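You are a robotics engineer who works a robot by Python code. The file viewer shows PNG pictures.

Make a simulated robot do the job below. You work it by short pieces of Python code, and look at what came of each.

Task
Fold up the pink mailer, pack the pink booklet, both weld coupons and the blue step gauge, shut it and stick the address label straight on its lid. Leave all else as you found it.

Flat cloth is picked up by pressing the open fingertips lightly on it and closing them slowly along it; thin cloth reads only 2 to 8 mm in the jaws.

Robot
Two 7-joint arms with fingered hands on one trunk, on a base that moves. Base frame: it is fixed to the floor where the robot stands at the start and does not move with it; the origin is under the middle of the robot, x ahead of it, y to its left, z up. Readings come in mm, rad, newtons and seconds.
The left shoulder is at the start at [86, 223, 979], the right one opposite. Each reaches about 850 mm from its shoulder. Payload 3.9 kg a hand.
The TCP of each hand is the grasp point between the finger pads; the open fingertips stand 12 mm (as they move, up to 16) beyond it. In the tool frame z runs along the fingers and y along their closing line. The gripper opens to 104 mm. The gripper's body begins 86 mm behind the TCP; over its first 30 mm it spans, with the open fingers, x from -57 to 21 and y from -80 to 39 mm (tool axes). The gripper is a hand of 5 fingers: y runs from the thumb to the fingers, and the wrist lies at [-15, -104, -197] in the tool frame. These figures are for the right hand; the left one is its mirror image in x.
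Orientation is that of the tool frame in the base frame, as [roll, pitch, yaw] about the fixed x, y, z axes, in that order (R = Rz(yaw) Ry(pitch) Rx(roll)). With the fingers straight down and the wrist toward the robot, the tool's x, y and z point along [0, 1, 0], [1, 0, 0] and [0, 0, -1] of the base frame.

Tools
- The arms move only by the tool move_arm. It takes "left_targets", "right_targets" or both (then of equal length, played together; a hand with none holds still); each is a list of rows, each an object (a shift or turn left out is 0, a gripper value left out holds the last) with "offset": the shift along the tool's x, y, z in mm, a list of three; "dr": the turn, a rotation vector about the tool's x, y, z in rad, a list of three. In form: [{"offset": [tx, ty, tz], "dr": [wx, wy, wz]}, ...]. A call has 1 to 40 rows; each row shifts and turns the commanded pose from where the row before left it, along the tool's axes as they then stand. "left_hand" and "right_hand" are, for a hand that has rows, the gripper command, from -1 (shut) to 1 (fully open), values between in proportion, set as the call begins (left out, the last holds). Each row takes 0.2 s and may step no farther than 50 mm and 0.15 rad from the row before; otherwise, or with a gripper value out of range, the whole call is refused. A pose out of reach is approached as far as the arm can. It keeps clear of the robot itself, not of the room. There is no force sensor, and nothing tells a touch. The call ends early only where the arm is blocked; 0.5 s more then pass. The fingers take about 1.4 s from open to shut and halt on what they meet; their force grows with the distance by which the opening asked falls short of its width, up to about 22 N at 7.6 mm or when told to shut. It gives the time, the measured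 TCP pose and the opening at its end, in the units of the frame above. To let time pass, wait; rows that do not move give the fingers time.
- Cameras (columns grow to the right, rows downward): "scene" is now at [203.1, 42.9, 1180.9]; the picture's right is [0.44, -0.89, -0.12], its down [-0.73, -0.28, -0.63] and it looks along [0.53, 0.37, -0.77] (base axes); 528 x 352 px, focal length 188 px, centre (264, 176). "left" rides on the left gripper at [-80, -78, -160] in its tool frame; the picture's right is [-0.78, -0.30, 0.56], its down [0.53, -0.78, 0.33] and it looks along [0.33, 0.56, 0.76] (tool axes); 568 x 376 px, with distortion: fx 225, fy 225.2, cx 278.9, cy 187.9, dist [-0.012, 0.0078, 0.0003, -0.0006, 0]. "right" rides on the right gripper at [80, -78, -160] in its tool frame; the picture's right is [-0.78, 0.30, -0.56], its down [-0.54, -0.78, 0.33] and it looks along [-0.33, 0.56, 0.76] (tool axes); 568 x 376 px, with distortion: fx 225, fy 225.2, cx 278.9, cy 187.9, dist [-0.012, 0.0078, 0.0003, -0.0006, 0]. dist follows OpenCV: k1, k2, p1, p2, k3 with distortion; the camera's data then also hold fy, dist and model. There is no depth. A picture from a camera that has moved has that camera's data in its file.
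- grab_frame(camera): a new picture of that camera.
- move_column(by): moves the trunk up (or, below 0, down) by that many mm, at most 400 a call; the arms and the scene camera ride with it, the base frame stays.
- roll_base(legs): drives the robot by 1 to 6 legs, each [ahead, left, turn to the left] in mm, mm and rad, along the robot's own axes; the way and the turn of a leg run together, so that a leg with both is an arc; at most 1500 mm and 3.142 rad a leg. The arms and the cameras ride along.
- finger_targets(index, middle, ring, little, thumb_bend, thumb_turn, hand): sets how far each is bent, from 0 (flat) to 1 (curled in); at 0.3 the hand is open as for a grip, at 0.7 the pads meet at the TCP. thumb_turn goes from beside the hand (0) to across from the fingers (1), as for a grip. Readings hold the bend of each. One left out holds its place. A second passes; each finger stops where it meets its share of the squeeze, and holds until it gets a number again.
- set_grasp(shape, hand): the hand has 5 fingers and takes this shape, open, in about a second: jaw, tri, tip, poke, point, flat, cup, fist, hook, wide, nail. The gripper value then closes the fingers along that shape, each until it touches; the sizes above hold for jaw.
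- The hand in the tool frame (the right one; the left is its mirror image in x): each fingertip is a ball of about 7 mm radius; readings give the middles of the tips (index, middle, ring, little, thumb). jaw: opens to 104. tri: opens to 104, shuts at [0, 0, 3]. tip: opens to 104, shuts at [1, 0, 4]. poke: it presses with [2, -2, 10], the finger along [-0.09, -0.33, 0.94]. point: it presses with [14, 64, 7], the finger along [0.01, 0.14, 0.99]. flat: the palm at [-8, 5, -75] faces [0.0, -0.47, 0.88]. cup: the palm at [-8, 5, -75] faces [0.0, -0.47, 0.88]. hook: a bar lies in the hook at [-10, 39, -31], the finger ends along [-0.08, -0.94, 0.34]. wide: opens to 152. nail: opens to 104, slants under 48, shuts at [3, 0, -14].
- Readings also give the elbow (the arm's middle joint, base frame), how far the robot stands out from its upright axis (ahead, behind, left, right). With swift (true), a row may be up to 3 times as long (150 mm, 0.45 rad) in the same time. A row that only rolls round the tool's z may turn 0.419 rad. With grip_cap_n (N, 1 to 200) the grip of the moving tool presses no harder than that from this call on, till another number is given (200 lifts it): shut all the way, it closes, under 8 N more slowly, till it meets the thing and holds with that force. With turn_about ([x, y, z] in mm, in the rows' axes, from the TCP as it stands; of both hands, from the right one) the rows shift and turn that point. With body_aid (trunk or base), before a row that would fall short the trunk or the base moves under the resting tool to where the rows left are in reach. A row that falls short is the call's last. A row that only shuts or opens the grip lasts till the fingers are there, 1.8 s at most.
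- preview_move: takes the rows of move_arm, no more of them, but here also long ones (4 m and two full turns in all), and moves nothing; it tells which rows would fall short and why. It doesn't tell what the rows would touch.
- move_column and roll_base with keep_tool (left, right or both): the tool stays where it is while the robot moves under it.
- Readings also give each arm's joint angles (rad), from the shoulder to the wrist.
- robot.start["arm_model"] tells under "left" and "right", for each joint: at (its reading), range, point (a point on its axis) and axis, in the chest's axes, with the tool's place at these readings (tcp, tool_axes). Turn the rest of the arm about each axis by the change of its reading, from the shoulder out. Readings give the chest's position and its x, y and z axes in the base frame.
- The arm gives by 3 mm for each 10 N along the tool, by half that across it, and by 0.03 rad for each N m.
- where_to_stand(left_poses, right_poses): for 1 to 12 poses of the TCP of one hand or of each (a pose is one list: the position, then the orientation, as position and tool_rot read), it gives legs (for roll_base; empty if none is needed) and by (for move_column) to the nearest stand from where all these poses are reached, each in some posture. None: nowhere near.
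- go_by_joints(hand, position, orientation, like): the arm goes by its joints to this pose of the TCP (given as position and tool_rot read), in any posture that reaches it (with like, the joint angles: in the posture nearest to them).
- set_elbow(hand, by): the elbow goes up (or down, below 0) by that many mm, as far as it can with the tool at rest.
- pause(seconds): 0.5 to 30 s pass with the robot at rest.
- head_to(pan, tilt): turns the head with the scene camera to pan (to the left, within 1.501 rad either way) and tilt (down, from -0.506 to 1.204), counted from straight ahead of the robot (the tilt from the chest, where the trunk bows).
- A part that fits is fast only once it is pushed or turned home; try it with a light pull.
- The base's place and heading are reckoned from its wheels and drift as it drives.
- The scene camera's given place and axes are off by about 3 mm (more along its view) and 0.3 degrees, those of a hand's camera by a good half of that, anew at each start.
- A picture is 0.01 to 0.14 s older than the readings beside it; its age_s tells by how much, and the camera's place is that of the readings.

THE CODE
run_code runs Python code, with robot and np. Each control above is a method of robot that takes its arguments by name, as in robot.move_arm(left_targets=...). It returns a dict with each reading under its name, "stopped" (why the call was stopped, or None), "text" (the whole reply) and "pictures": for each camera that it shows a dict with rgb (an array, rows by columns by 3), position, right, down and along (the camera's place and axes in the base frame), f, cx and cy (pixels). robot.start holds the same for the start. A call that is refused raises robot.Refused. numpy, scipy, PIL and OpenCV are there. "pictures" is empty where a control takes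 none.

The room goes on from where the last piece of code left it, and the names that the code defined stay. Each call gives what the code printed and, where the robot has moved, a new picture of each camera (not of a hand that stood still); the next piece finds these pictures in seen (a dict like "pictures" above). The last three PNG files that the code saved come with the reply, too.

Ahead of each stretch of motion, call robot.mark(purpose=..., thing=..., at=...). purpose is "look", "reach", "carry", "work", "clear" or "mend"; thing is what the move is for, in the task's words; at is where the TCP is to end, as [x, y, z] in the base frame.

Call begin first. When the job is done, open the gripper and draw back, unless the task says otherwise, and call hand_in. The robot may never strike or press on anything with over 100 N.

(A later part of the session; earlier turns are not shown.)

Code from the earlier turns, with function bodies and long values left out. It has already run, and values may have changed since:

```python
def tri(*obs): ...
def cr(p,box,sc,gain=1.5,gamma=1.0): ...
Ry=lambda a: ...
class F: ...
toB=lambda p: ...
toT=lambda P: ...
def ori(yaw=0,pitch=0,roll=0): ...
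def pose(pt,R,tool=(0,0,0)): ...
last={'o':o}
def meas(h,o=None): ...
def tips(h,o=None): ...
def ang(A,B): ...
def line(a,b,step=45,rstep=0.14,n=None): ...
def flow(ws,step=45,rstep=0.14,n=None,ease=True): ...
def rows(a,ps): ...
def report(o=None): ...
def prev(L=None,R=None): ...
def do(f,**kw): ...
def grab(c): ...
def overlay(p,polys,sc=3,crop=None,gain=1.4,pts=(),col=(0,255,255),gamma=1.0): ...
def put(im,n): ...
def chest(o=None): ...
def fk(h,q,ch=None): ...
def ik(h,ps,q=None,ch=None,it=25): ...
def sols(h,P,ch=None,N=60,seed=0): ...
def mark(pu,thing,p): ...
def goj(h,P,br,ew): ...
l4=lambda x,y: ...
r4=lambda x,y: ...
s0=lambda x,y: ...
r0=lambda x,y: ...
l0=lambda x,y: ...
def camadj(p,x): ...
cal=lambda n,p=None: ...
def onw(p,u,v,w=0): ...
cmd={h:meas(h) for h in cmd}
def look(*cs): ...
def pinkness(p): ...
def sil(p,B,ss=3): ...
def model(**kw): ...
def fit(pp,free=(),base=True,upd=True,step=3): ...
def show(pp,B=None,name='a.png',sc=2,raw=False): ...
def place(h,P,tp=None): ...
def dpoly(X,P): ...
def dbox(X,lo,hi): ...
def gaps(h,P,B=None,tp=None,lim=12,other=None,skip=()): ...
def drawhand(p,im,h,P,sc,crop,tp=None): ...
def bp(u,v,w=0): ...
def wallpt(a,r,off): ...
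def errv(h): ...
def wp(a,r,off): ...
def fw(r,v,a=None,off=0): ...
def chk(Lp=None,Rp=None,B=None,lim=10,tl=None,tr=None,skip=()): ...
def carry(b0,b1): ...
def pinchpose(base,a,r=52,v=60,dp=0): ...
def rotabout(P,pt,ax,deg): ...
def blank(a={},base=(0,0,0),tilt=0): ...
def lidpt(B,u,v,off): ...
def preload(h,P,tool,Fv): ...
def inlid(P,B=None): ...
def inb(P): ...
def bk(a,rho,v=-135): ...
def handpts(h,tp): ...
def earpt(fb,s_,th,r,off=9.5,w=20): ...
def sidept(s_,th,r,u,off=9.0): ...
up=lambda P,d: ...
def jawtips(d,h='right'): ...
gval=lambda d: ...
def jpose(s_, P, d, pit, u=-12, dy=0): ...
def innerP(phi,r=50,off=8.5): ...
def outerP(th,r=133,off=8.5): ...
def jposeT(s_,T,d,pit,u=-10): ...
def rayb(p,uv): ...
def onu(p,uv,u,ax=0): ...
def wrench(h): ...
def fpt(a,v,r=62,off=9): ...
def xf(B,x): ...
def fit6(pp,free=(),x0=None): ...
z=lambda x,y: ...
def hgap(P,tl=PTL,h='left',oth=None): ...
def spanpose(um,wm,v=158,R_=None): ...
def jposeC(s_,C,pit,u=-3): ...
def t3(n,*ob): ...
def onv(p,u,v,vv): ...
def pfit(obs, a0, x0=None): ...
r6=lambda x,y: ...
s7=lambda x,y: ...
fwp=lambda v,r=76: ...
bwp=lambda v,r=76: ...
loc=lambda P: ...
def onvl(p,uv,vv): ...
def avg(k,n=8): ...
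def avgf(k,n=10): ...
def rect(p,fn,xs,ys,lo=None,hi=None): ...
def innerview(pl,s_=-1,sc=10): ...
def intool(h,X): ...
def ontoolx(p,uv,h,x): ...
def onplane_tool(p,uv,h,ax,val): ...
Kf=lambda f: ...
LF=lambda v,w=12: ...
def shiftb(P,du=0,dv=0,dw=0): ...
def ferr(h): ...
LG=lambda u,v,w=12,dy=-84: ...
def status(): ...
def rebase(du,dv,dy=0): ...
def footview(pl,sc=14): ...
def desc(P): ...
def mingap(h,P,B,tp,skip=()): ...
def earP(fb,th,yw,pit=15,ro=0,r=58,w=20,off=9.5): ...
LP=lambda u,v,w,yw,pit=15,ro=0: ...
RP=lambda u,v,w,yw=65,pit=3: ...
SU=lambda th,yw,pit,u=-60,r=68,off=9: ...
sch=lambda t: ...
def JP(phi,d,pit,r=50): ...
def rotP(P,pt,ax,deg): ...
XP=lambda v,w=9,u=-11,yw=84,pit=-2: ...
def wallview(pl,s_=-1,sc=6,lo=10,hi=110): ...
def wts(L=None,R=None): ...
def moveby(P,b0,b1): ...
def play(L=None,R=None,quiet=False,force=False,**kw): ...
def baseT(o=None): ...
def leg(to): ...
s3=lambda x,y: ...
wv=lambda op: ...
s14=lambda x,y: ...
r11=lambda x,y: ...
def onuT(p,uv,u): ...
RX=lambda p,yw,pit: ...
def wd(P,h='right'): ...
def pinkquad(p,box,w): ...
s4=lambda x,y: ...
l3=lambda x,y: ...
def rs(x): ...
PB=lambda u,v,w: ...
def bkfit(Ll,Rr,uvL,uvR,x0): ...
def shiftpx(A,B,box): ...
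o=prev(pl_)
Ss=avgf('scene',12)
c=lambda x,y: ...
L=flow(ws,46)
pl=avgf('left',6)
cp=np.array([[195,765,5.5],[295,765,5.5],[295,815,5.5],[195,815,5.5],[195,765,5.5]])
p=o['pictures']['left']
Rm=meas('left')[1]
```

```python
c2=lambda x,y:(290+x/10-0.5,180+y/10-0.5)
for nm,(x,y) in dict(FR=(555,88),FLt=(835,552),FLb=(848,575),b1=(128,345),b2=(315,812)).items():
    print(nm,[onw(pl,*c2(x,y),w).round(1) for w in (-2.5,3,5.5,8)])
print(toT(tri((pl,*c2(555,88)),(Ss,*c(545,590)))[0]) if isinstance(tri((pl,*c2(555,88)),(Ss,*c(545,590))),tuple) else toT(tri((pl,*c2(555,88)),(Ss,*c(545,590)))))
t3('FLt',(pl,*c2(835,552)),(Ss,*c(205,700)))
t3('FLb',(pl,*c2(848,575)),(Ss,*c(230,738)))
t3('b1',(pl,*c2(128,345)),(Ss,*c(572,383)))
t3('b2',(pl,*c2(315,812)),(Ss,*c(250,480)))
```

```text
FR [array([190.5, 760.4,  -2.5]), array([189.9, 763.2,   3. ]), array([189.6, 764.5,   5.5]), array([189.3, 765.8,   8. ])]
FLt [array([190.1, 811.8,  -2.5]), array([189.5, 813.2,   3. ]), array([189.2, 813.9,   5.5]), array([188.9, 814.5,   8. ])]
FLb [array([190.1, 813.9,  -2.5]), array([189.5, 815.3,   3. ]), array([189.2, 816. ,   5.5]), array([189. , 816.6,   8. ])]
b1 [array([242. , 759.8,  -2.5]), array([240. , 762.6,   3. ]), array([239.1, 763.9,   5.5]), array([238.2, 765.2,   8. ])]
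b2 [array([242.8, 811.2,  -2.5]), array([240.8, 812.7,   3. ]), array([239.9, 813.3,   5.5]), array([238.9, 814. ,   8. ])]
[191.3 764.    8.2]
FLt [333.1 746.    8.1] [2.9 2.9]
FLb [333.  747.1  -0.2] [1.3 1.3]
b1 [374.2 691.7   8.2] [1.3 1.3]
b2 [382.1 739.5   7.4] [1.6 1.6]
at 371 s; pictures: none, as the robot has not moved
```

```python
G=pose((237.5,794.3,13.5),ori(-90))
mark('reach','left weld coupon',pose((238,790,8),ori(-90)))
L=flow([cmd['left'],pose((238,794,28),ori(-90)),G],14)
play(L,None); print(tips('left').round(1))
pl=avgf('left',4)
cp=np.array([[189.5,765,7],[289.5,765,7],[289.5,814.5,7],[189.5,814.5,7],[189.5,765,7]])
put(overlay(pl,[cp],sc=8,crop=(220,130,400,310),gain=2),'a.png')
```

```text
left tcp [237.1 787.4   7.3] err [-0.4 -6.9 -6.2] rot err 0.008 w 68.7 elbow [-28.8 881.5 327.2] q [1.784, 1.702, -2.306, 0.909, 2.599, -1.223, -1.824]
right tcp [-344.5  248.9  -51.2] err [-3.3 -2.3  1.1] rot err 0.004 w 47.2 elbow [-763.9  106.7  226.9] q [0.709, 1.145, -1.684, 2.227, -0.569, -0.286, 1.37]
t 371.8 stopped None ["left joints allow a turn about the tool's z of: [0.175, -1.047]"]
[[231.7 744.9   4.4]
 [247.9 745.1   4.3]
 [263.8 745.9   7.5]
 [279.8 743.6  20.7]
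 [236.9 830.2   3.8]]
at 372 s; pictures: scene, left, a.png
```

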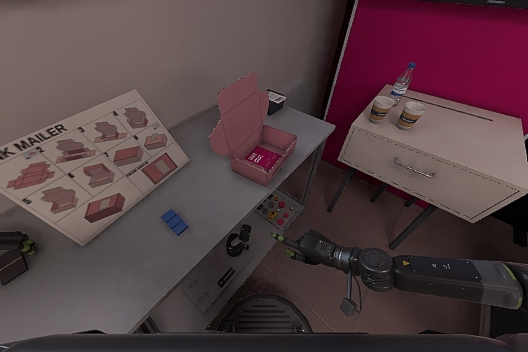

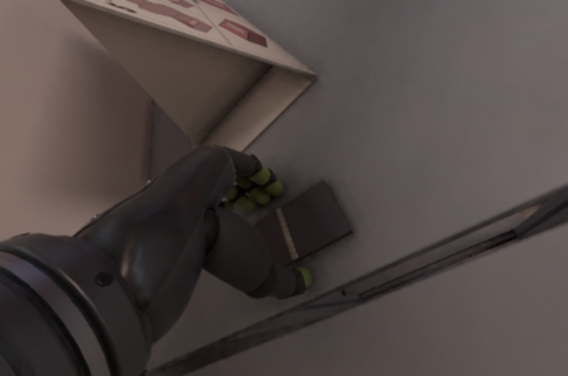

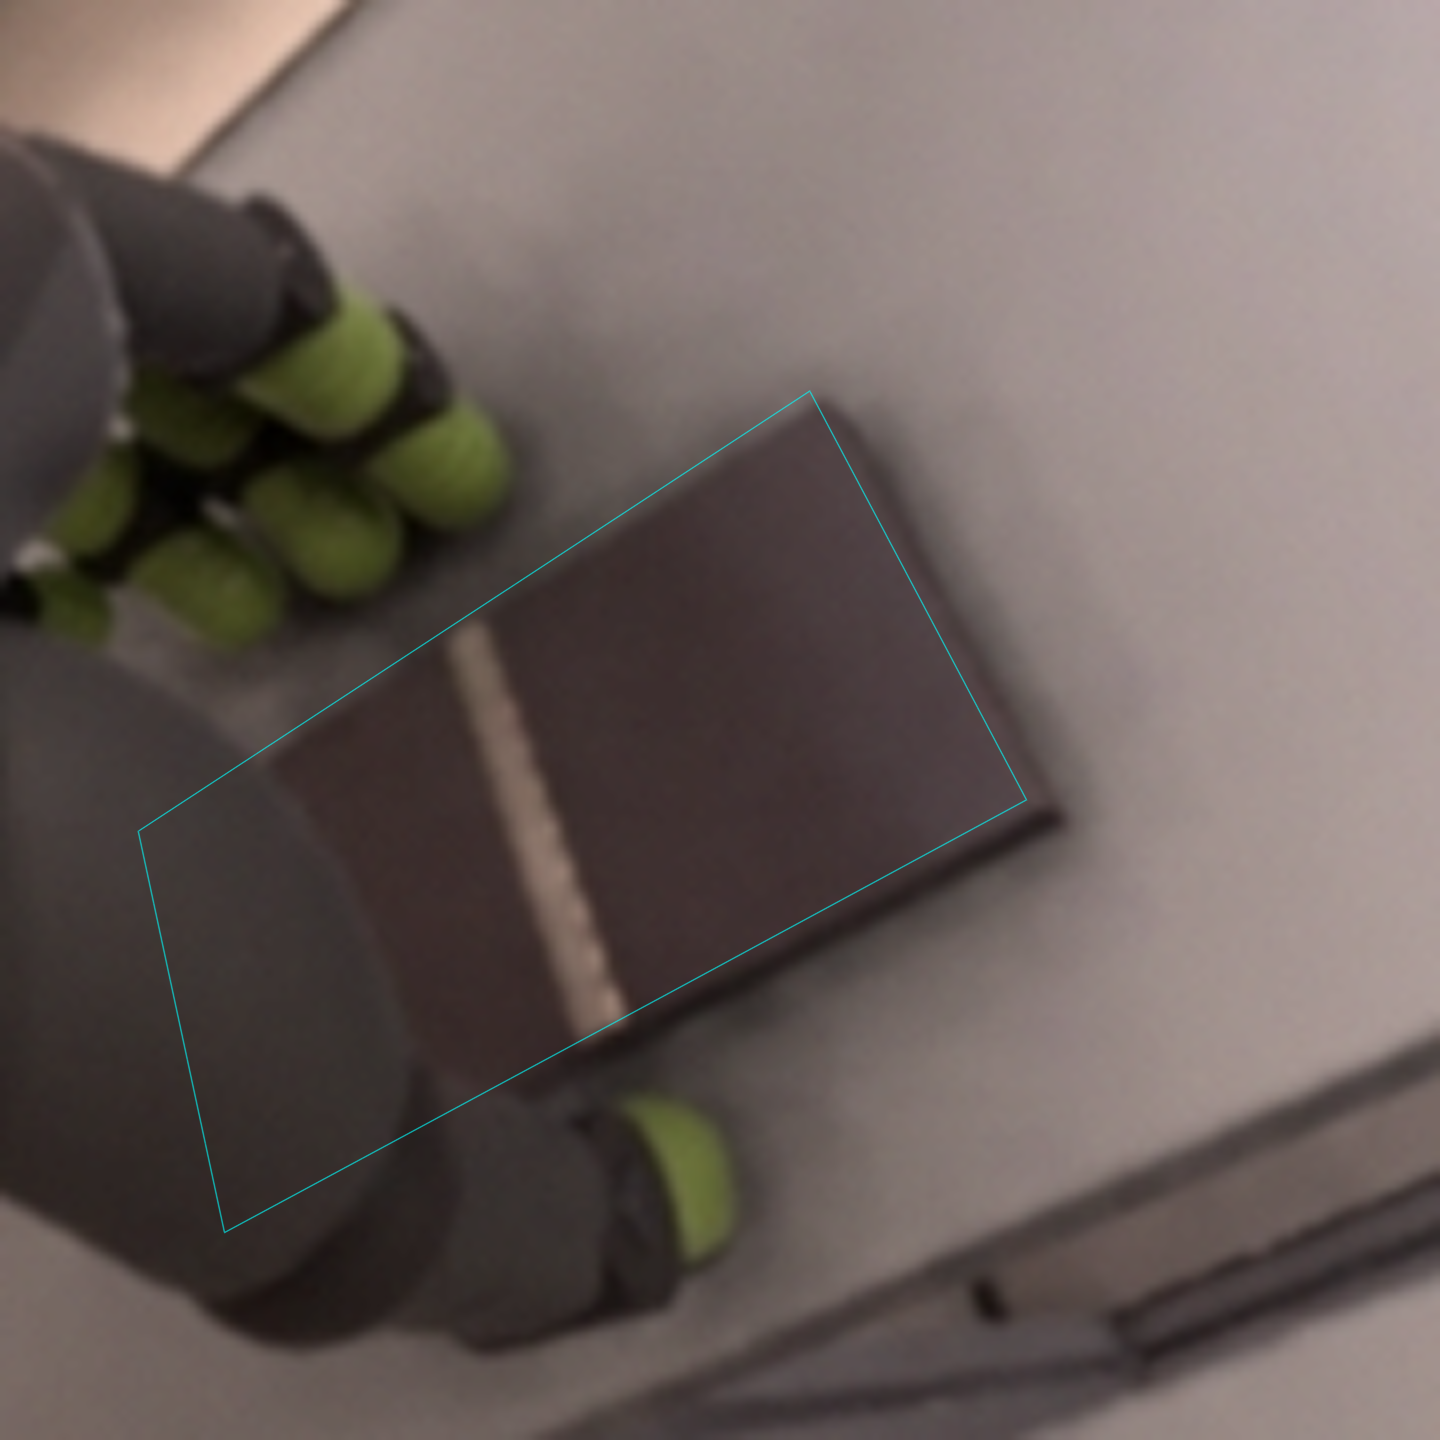

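```python
mark('carry','left weld coupon',pose(bp(-3,37,21),ori(-82)))
G2=shiftb(cmd['left'],-0.5,2.5,0.3)
play([G2],None,quiet=True)
play([G2],None,left_hand=-1,grip_cap_n=10); print(tips('left').round(1))
if 40<last['o']['left_width']<54:
    play(flow([G2,up(G2,28)],9),None); print(tips('left').round(1))
pl=avgf('left',4); put(cr(pl,(220,130,400,310),7,2),'a.png')
```

```text
left tcp [235.8 791.1   8.9] err [-0.8 -5.6 -4.9] rot err 0.011 w 52.5 elbow [-24.9 883.1 324.2] q [1.784, 1.707, -2.3, 0.906, 2.594, -1.23, -1.827]
right tcp [-344.5  249.3  -51.2] err [-3.3 -1.9  1.1] rot err 0.004 w 47.2 elbow [-763.9  106.7  226.9] q [0.71, 1.145, -1.686, 2.227, -0.567, -0.288, 1.368]
t 373.3 stopped None ["left joints allow a turn about the tool's z of: [0.175, -1.047]"]
[[229.7 758.6   4.8]
 [246.7 757.2   5.3]
 [262.6 759.6   9.3]
 [277.1 759.   20.8]
 [236.  824.7   5.5]]
left tcp [238.4 788.9  34.2] err [ 1.7 -7.8 -7.6] rot err 0.008 w 4.2 elbow [-35.4 888.8 323.3] q [1.772, 1.751, -2.136, 0.955, 2.45, -1.281, -1.728]
right tcp [-344.2  249.2  -51.2] err [-3.  -2.   1.1] rot err 0.004 w 47.2 elbow [-763.9  106.7  226.9] q [0.709, 1.145, -1.684, 2.227, -0.567, -0.286, 1.37]
t 375.6 stopped None ["left joints allow a turn about the tool's z of: [0.873, -1.047]"]
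[[232.2 782.6  29.8]
 [250.5 779.8  31.2]
 [265.4 782.7  33.7]
 [280.4 782.9  45.9]
 [237.4 799.8  31.7]]
at 376 s; pictures: scene, left, a.png
```

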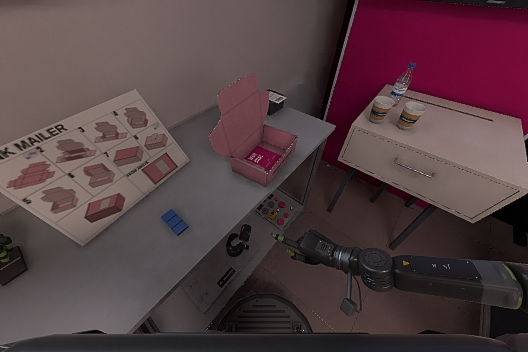

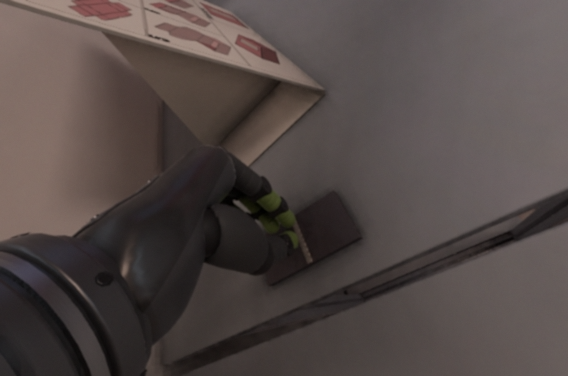

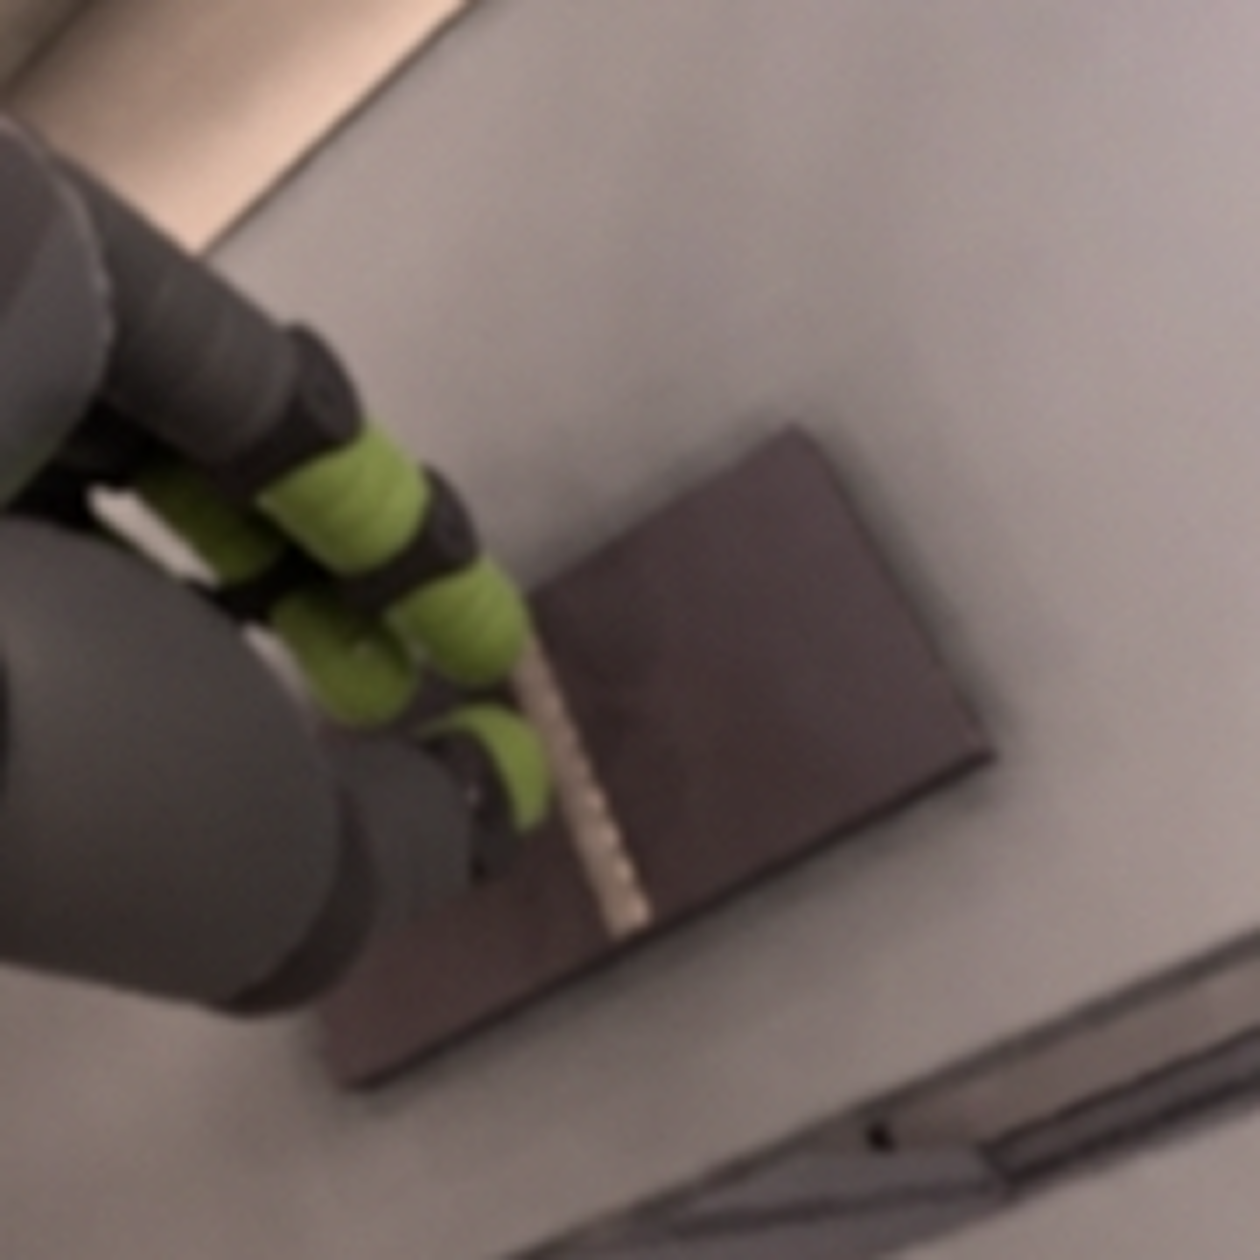

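```python
c3=lambda x,y:(220+x/7-0.5,130+y/7-0.5)
for nm,(x,y) in dict(FR=(795,423),FLt=(990,742),FLb=(998,760),BLt=(340,1078),BLb=(362,1092),b2=(632,928)).items():
    print(nm,[onw(pl,*c3(x,y),w).round(1) for w in (-2.5,3,5.5,8)])
print(last['o']['left_bend'],last['o']['left_fingertips'])
put(cr(pl,(330,215,375,260),22,2.5),'a.png')
put(cr(pl,(255,255,300,300),22,2.5),'b.png')
print(robot.start['text'][:3000])
```

```text
FR [array([191.8, 761.6,  -2.5]), array([190.9, 764.6,   3. ]), array([190.5, 765.9,   5.5]), array([190.1, 767.3,   8. ])]
FLt [array([189.7, 813.2,  -2.5]), array([188.8, 814.8,   3. ]), array([188.4, 815.5,   5.5]), array([188. , 816.2,   8. ])]
FLb [array([189.9, 815.6,  -2.5]), array([189. , 817.1,   3. ]), array([188.6, 817.7,   5.5]), array([188.2, 818.4,   8. ])]
BLt [array([294.4, 813.1,  -2.5]), array([290.7, 814.7,   3. ]), array([289. , 815.4,   5.5]), array([287.3, 816.1,   8. ])]
BLb [array([291.4, 816.3,  -2.5]), array([287.7, 817.7,   3. ]), array([286.1, 818.4,   5.5]), array([284.4, 819.1,   8. ])]
b2 [array([243.1, 813.3,  -2.5]), array([240.8, 814.8,   3. ]), array([239.7, 815.5,   5.5]), array([238.6, 816.2,   8. ])]
[0.7, 0.69, 0.7, 0.71, 0.67, 1.0] [[-6.2, 6.3, 4.5], [12.1, 9.1, 3.1], [27.0, 6.1, 0.5], [42.0, 6.0, -11.8], [-1.0, -10.9, 2.5]]
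time_s: 0.0
left_position: [344.0, 496.1, 1103.6]
left_tool_rot: [-3.141, 0.0, 1.571]
left_width: 103.7
left_shape: jaw
left_bend: [0.3, 0.3, 0.3, 0.3, 0.3, 0.97]
left_fingertips: [[-6.0, 58.2, 2.2], [10.7, 59.3, 4.5], [27.8, 60.1, -0.4], [42.9, 57.4, -19.0], [-0.2, -58.8, 1.1]]
left_joint angles: [0.956, 2.046, 0.023, 1.653, 2.047, -1.592, 0.082]
left_elbow: [9.6, 513.3, 1106.3]
right_position: [297.3, 61.4, 1175.2]
right_tool_rot: [3.141, 0.0, 1.568]
right_width: 103.5
right_shape: jaw
right_bend: [0.3, 0.3, 0.3, 0.3, 0.3, 0.97]
right_fingertips: [[6.2, 57.1, 3.1], [-11.0, 58.7, 4.3], [-27.7, 58.9, 0.4], [-43.6, 57.4, -18.6], [0.6, -58.6, 2.1]]
right_joint angles: [2.829, 0.072, -1.152, 1.506, -1.225, 2.011, -1.555]
right_elbow: [260.5, -228.1, 1255.8]
trunk travel left (down, up): [-114.0, 277.0]
robot x, y, heading: [-2.8, -0.5, -0.001]
stands out: [420.0, 443.0, 584.0, 293.0]
chest position: [48.8, 2.6, 988.7]
chest axes: [[0.9631, -0.0006, -0.2692], [0.0, 1.0, -0.0024], [0.2692, 0.0023, 0.9631]]
head pan, tilt: [0.478, 0.639]
at 376 s; pictures: a.png, b.png
```

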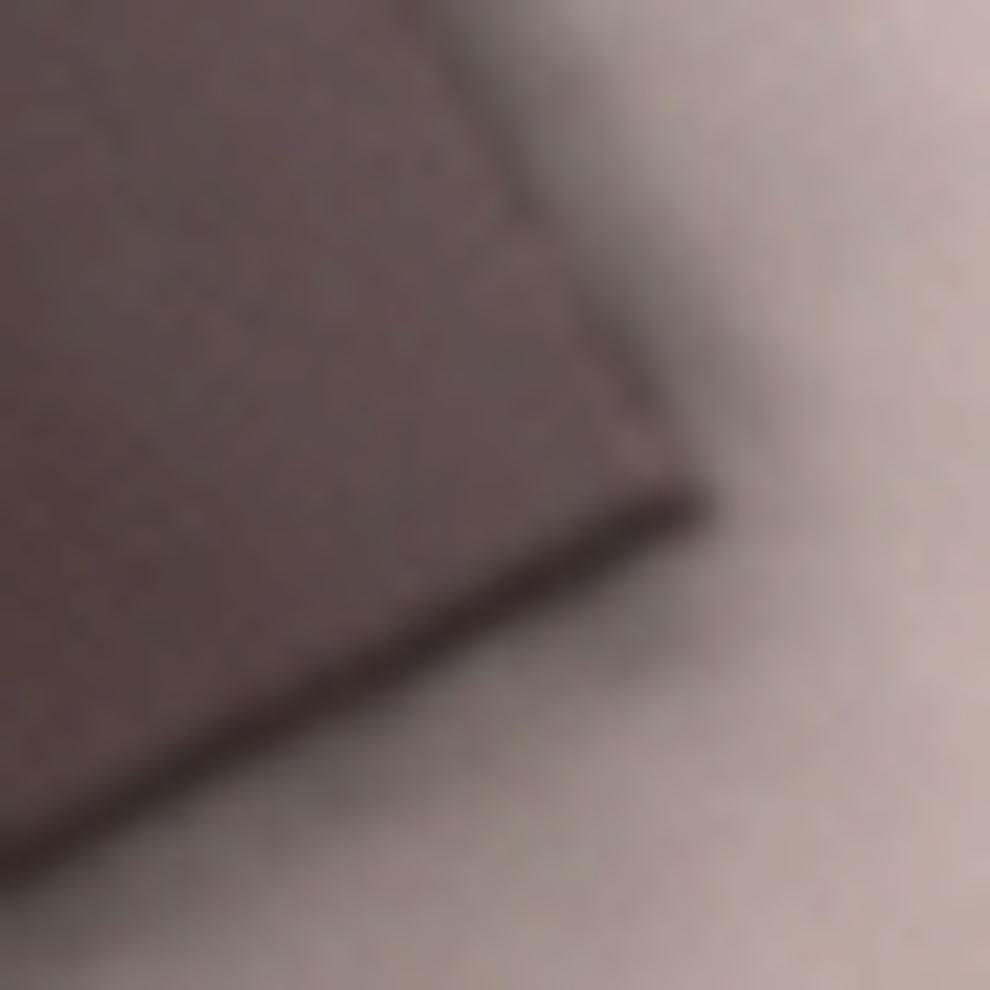

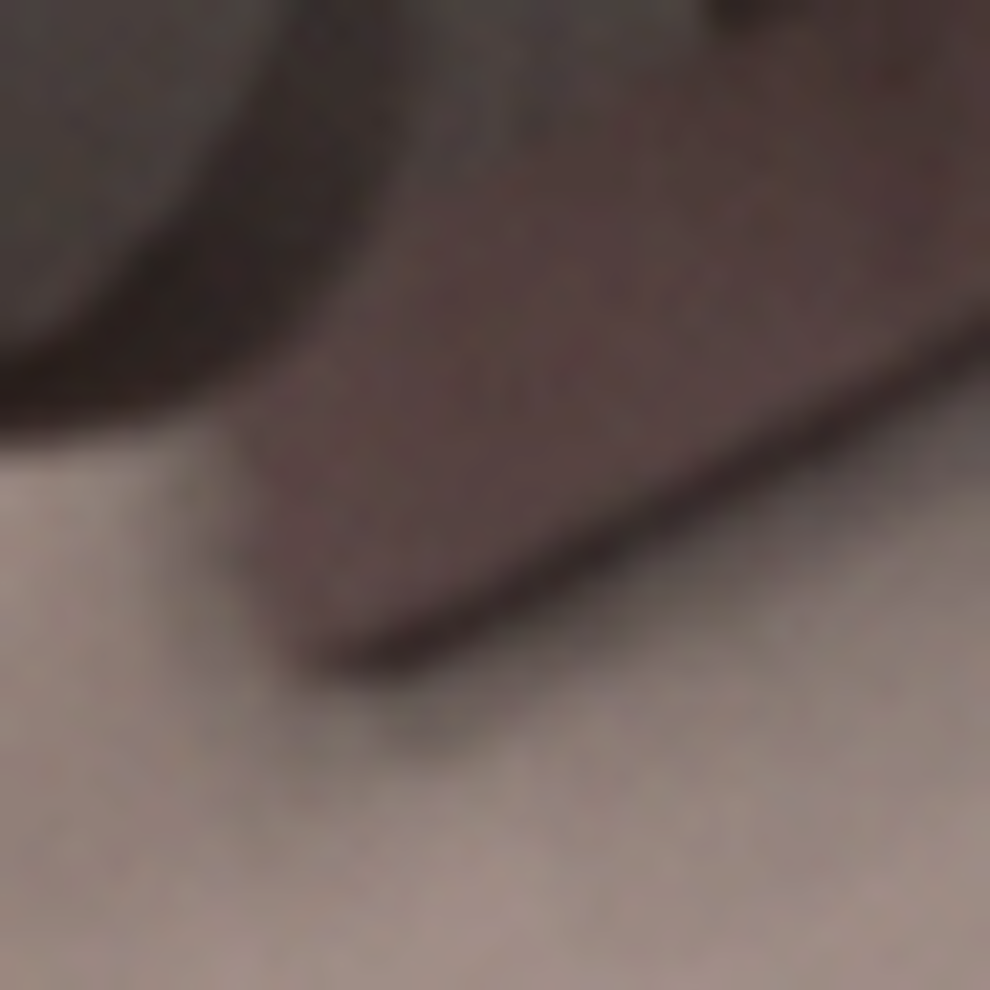

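```python
mark('mend','left weld coupon',pose((237,791,8),ori(-90)))
do('set_grasp',shape='tri',hand='left'); print(last['o']['left_fingertips'],last['o']['left_bend'])
G=pose((237.0,797,14.0),ori(-90))
L=flow([cmd['left'],pose((237,797.5,30),ori(-90)),G],8)
play(L,None,left_hand=gval(80),grip_cap_n=10); print(tips('left').round(1)); print(last['o']['left_fingertips'],last['o']['left_bend'])
pl=avgf('left',4); put(cr(pl,(220,130,400,310),7,2),'a.png')
```

```text
[[-9.0, 55.8, 3.8], [9.6, 54.8, 4.7], [25.2, -8.0, -54.7], [35.6, -9.8, -58.7], [0.0, -57.7, 1.7]] [0.32, 0.33, 0.94, 0.94, 0.33, 0.98]
left tcp [239.2 788.7   8.4] err [ 2.2 -8.3 -5.6] rot err 0.007 w 64.3 elbow [-21.9 878.1 327.4] q [1.77, 1.691, -2.304, 0.897, 2.613, -1.227, -1.831]
right tcp [-344.5  249.   -51.4] err [-3.3 -2.2  0.9] rot err 0.004 w 47.2 elbow [-763.9  106.7  226.9] q [0.709, 1.145, -1.686, 2.227, -0.567, -0.288, 1.37]
t 378.0 stopped None ["left joints allow a turn about the tool's z of: [0.175, -1.047]"]
[[231.2 750.2   4.8]
 [248.1 748.1   4.2]
 [264.2 795.2  62.7]
 [276.5 796.9  69.8]
 [239.1 827.5   5.1]]
[[-7.9, 38.5, 3.9], [9.0, 40.6, 4.4], [24.8, -6.3, -54.4], [37.1, -8.0, -61.5], [-0.2, -38.8, 3.1]] [0.45, 0.45, 0.95, 0.96, 0.45, 0.99]
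at 378 s; pictures: scene, left, a.png
```

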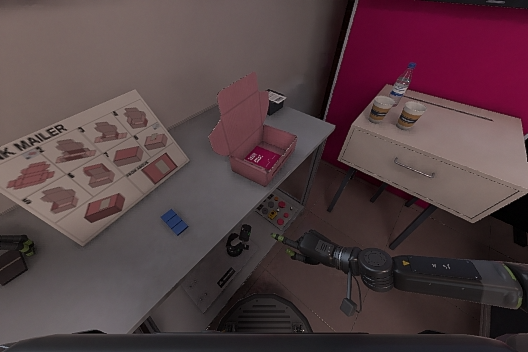

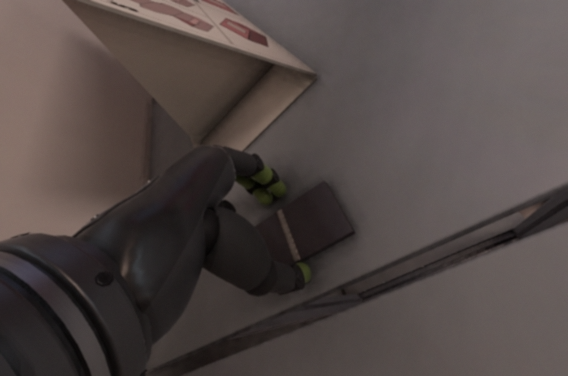

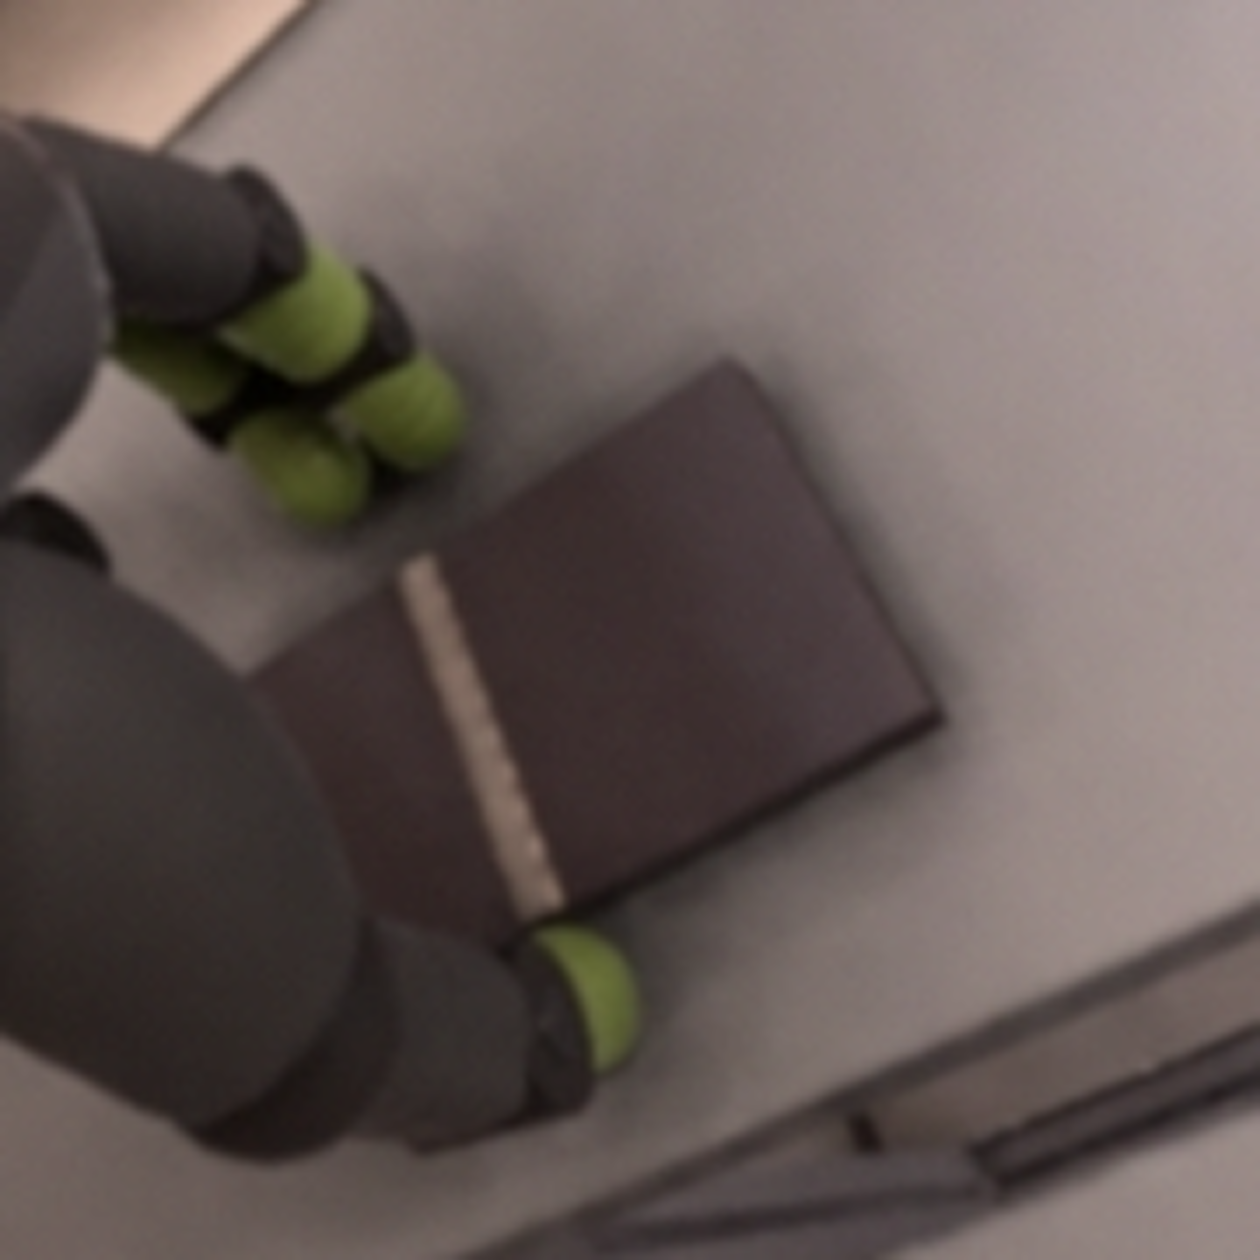

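```python
G=shiftb(cmd['left'],-0.5,1.5,-3)
play([G,G],None); print(tips('left').round(1)); print(last['o']['left_fingertips'],last['o']['left_bend'])
```

```text
left tcp [238.1 789.5   7.4] err [ 1.8 -9.  -3.6] rot err 0.011 w 63.0 elbow [-24.8 880.3 327.7] q [1.768, 1.696, -2.304, 0.902, 2.618, -1.22, -1.836]
right tcp [-344.6  249.   -51.3] err [-3.4 -2.1  1. ] rot err 0.004 w 47.2 elbow [-763.9  106.7  226.9] q [0.71, 1.145, -1.686, 2.227, -0.567, -0.288, 1.37]
t 378.9 stopped None ["left joints allow a turn about the tool's z of: [0.175, -1.047]"]
[[230.1 750.9   3.9]
 [246.5 750.3   4.6]
 [263.  796.3  61.7]
 [275.3 798.   68.8]
 [239.1 830.5   4.6]]
[[-7.9, 38.5, 3.9], [8.5, 39.1, 3.2], [24.8, -6.3, -54.4], [37.1, -8.0, -61.5], [0.9, -41.1, 2.4]] [0.45, 0.45, 0.95, 0.96, 0.47, 1.0]
at 379 s; pictures: scene
```

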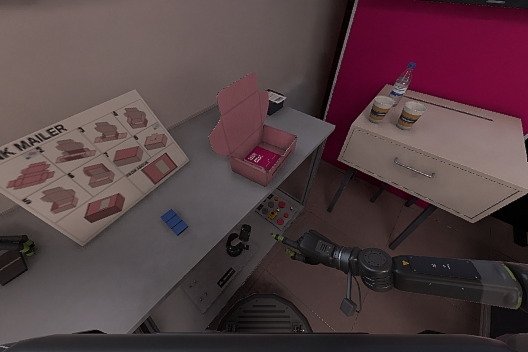

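```python
G=cmd['left']
play([G]*5,None,left_hand=-1,grip_cap_n=12); print(tips('left').round(1)); print(last['o']['left_fingertips'],last['o']['left_bend'])
pl=avgf('left',4); put(cr(pl,(220,130,400,310),7,2),'a.png'); pl0=pl
```

```text
left tcp [236.7 788.6  10.3] err [ 0.4 -9.8 -0.7] rot err 0.012 w 45.4 elbow [-24.8 880.3 327.7] q [1.768, 1.695, -2.304, 0.901, 2.618, -1.225, -1.834]
right tcp [-344.3  249.1  -51.9] err [-3.1 -2.   0.4] rot err 0.005 w 47.2 elbow [-763.9  106.7  226.9] q [0.71, 1.145, -1.686, 2.227, -0.565, -0.288, 1.37]
t 380.4 stopped None ["left joints allow a turn about the tool's z of: [0.175, -1.047]"]
[[227.3 762.7   5. ]
 [244.3 762.1   6.5]
 [261.7 795.5  64.6]
 [274.  797.3  71.6]
 [237.6 825.7   6.6]]
[[-9.3, 25.8, 5.7], [7.7, 26.4, 4.1], [24.8, -6.3, -54.4], [37.1, -8.0, -61.5], [0.9, -37.1, 3.3]] [0.55, 0.56, 0.95, 0.96, 0.49, 1.0]
at 380 s; pictures: scene, left, a.png
```

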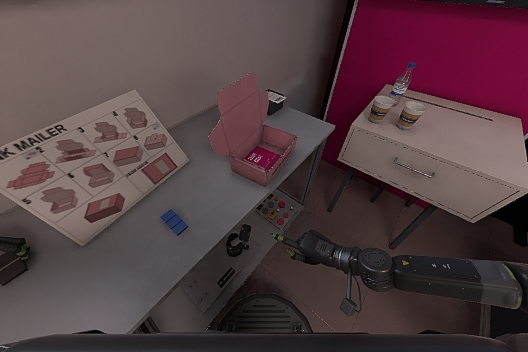

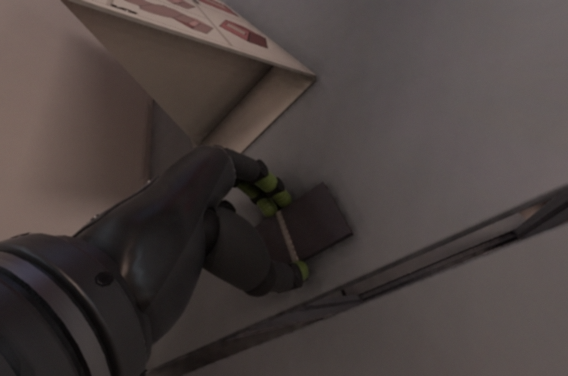

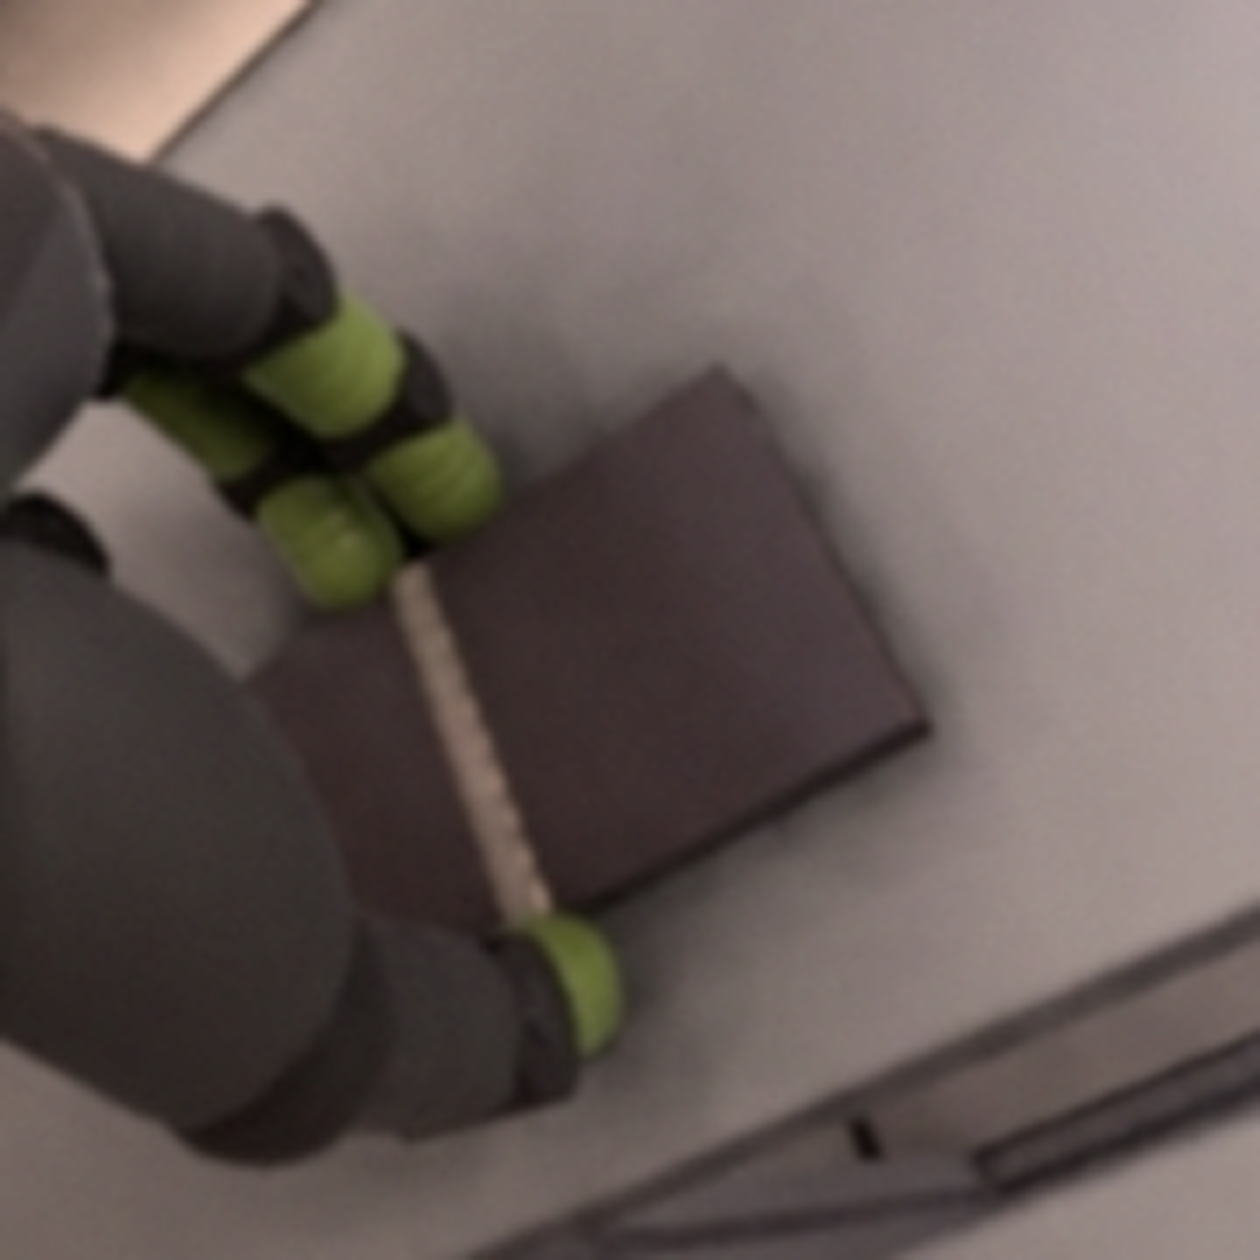

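```python
G=cmd['left']
L=[up(G,d) for d in (2,4,6,9,12,15,15)]
play(L,None); print(tips('left').round(1)); print(last['o']['left_fingertips'],last['o']['left_bend'])
pl=avgf('left',4); put(cr(pl,(220,130,400,310),7,2),'a.png')
```

```text
left tcp [236.1 791.8  17.2] err [-0.2 -6.6 -8.8] rot err 0.009 w 31.4 elbow [-30.2 885.6 324.5] q [1.763, 1.73, -2.218, 0.935, 2.531, -1.244, -1.784]
right tcp [-344.5  249.2  -50.9] err [-3.3 -2.   1.4] rot err 0.004 w 47.2 elbow [-769.4  105.9  226.4] q [0.709, 1.147, -1.682, 2.227, -0.569, -0.284, 1.372]
t 382.1 stopped None ["left joints allow a turn about the tool's z of: [0.349, -1.047]"]
[[227.2 772.6  13.4]
 [244.2 772.1  13.2]
 [261.3 797.1  82. ]
 [273.7 798.6  87.4]
 [237.  823.3  13.9]]
[[-8.9, 19.2, 4.0], [8.1, 19.7, 4.1], [24.9, -4.8, -64.9], [37.3, -6.3, -70.4], [0.9, -31.5, 3.1]] [0.6, 0.6, 1.0, 1.0, 0.55, 1.0]
at 382 s; pictures: scene, left, a.png
```

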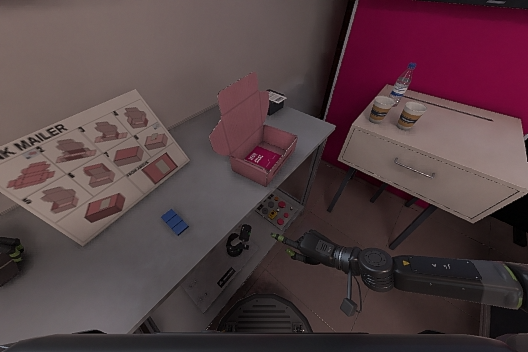

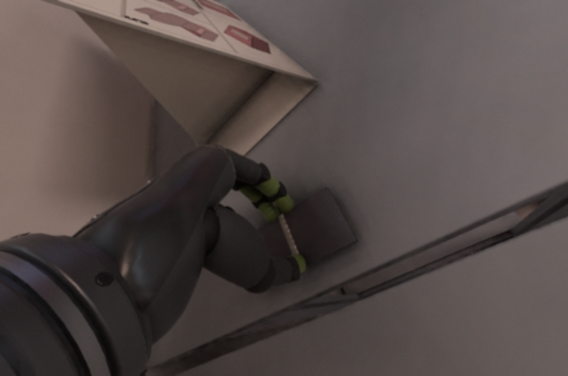

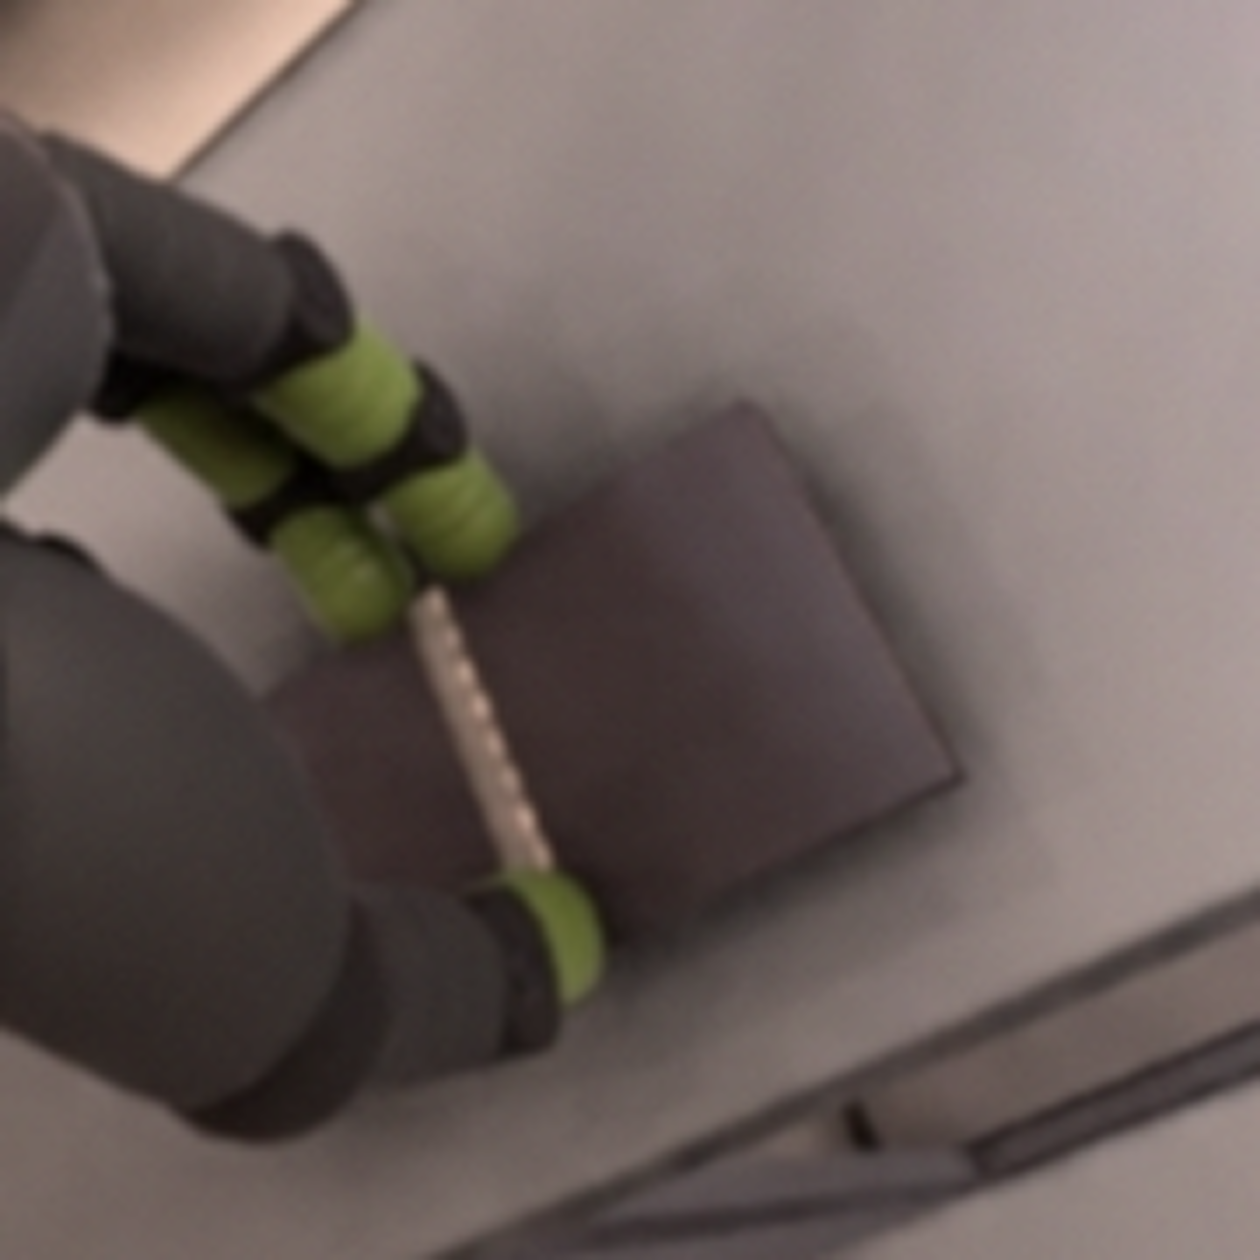

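```python
pl2=avgf('left',6); put(cr(pl2,(220,130,400,310),7,2),'a.png')
S2=avgf('scene',8); put(cr(S2,(0,220,60,300),14,2.2),'b.png')
print(np.abs(pl2['rgb'].astype(float)-pl['rgb'].astype(float)).mean())
for nm,(x,y) in dict(FR=(748,400),FLt=(962,772)).items():
    print(nm,[onw(pl2,*c3(x,y),w).round(1) for w in (3,5.5,8,11,14,17)])
```

```text
2.28685945459994
FR [array([190.1, 770.1,   3. ]), array([189.6, 771.5,   5.5]), array([189.2, 772.9,   8. ]), array([188.6, 774.7,  11. ]), array([188.1, 776.4,  14. ]), array([187.5, 778.1,  17. ])]
FLt [array([188.7, 823.4,   3. ]), array([188.2, 824.1,   5.5]), array([187.8, 824.8,   8. ]), array([187.3, 825.6,  11. ]), array([186.7, 826.4,  14. ]), array([186.2, 827.2,  17. ])]
at 382 s; pictures: a.png, b.png
```

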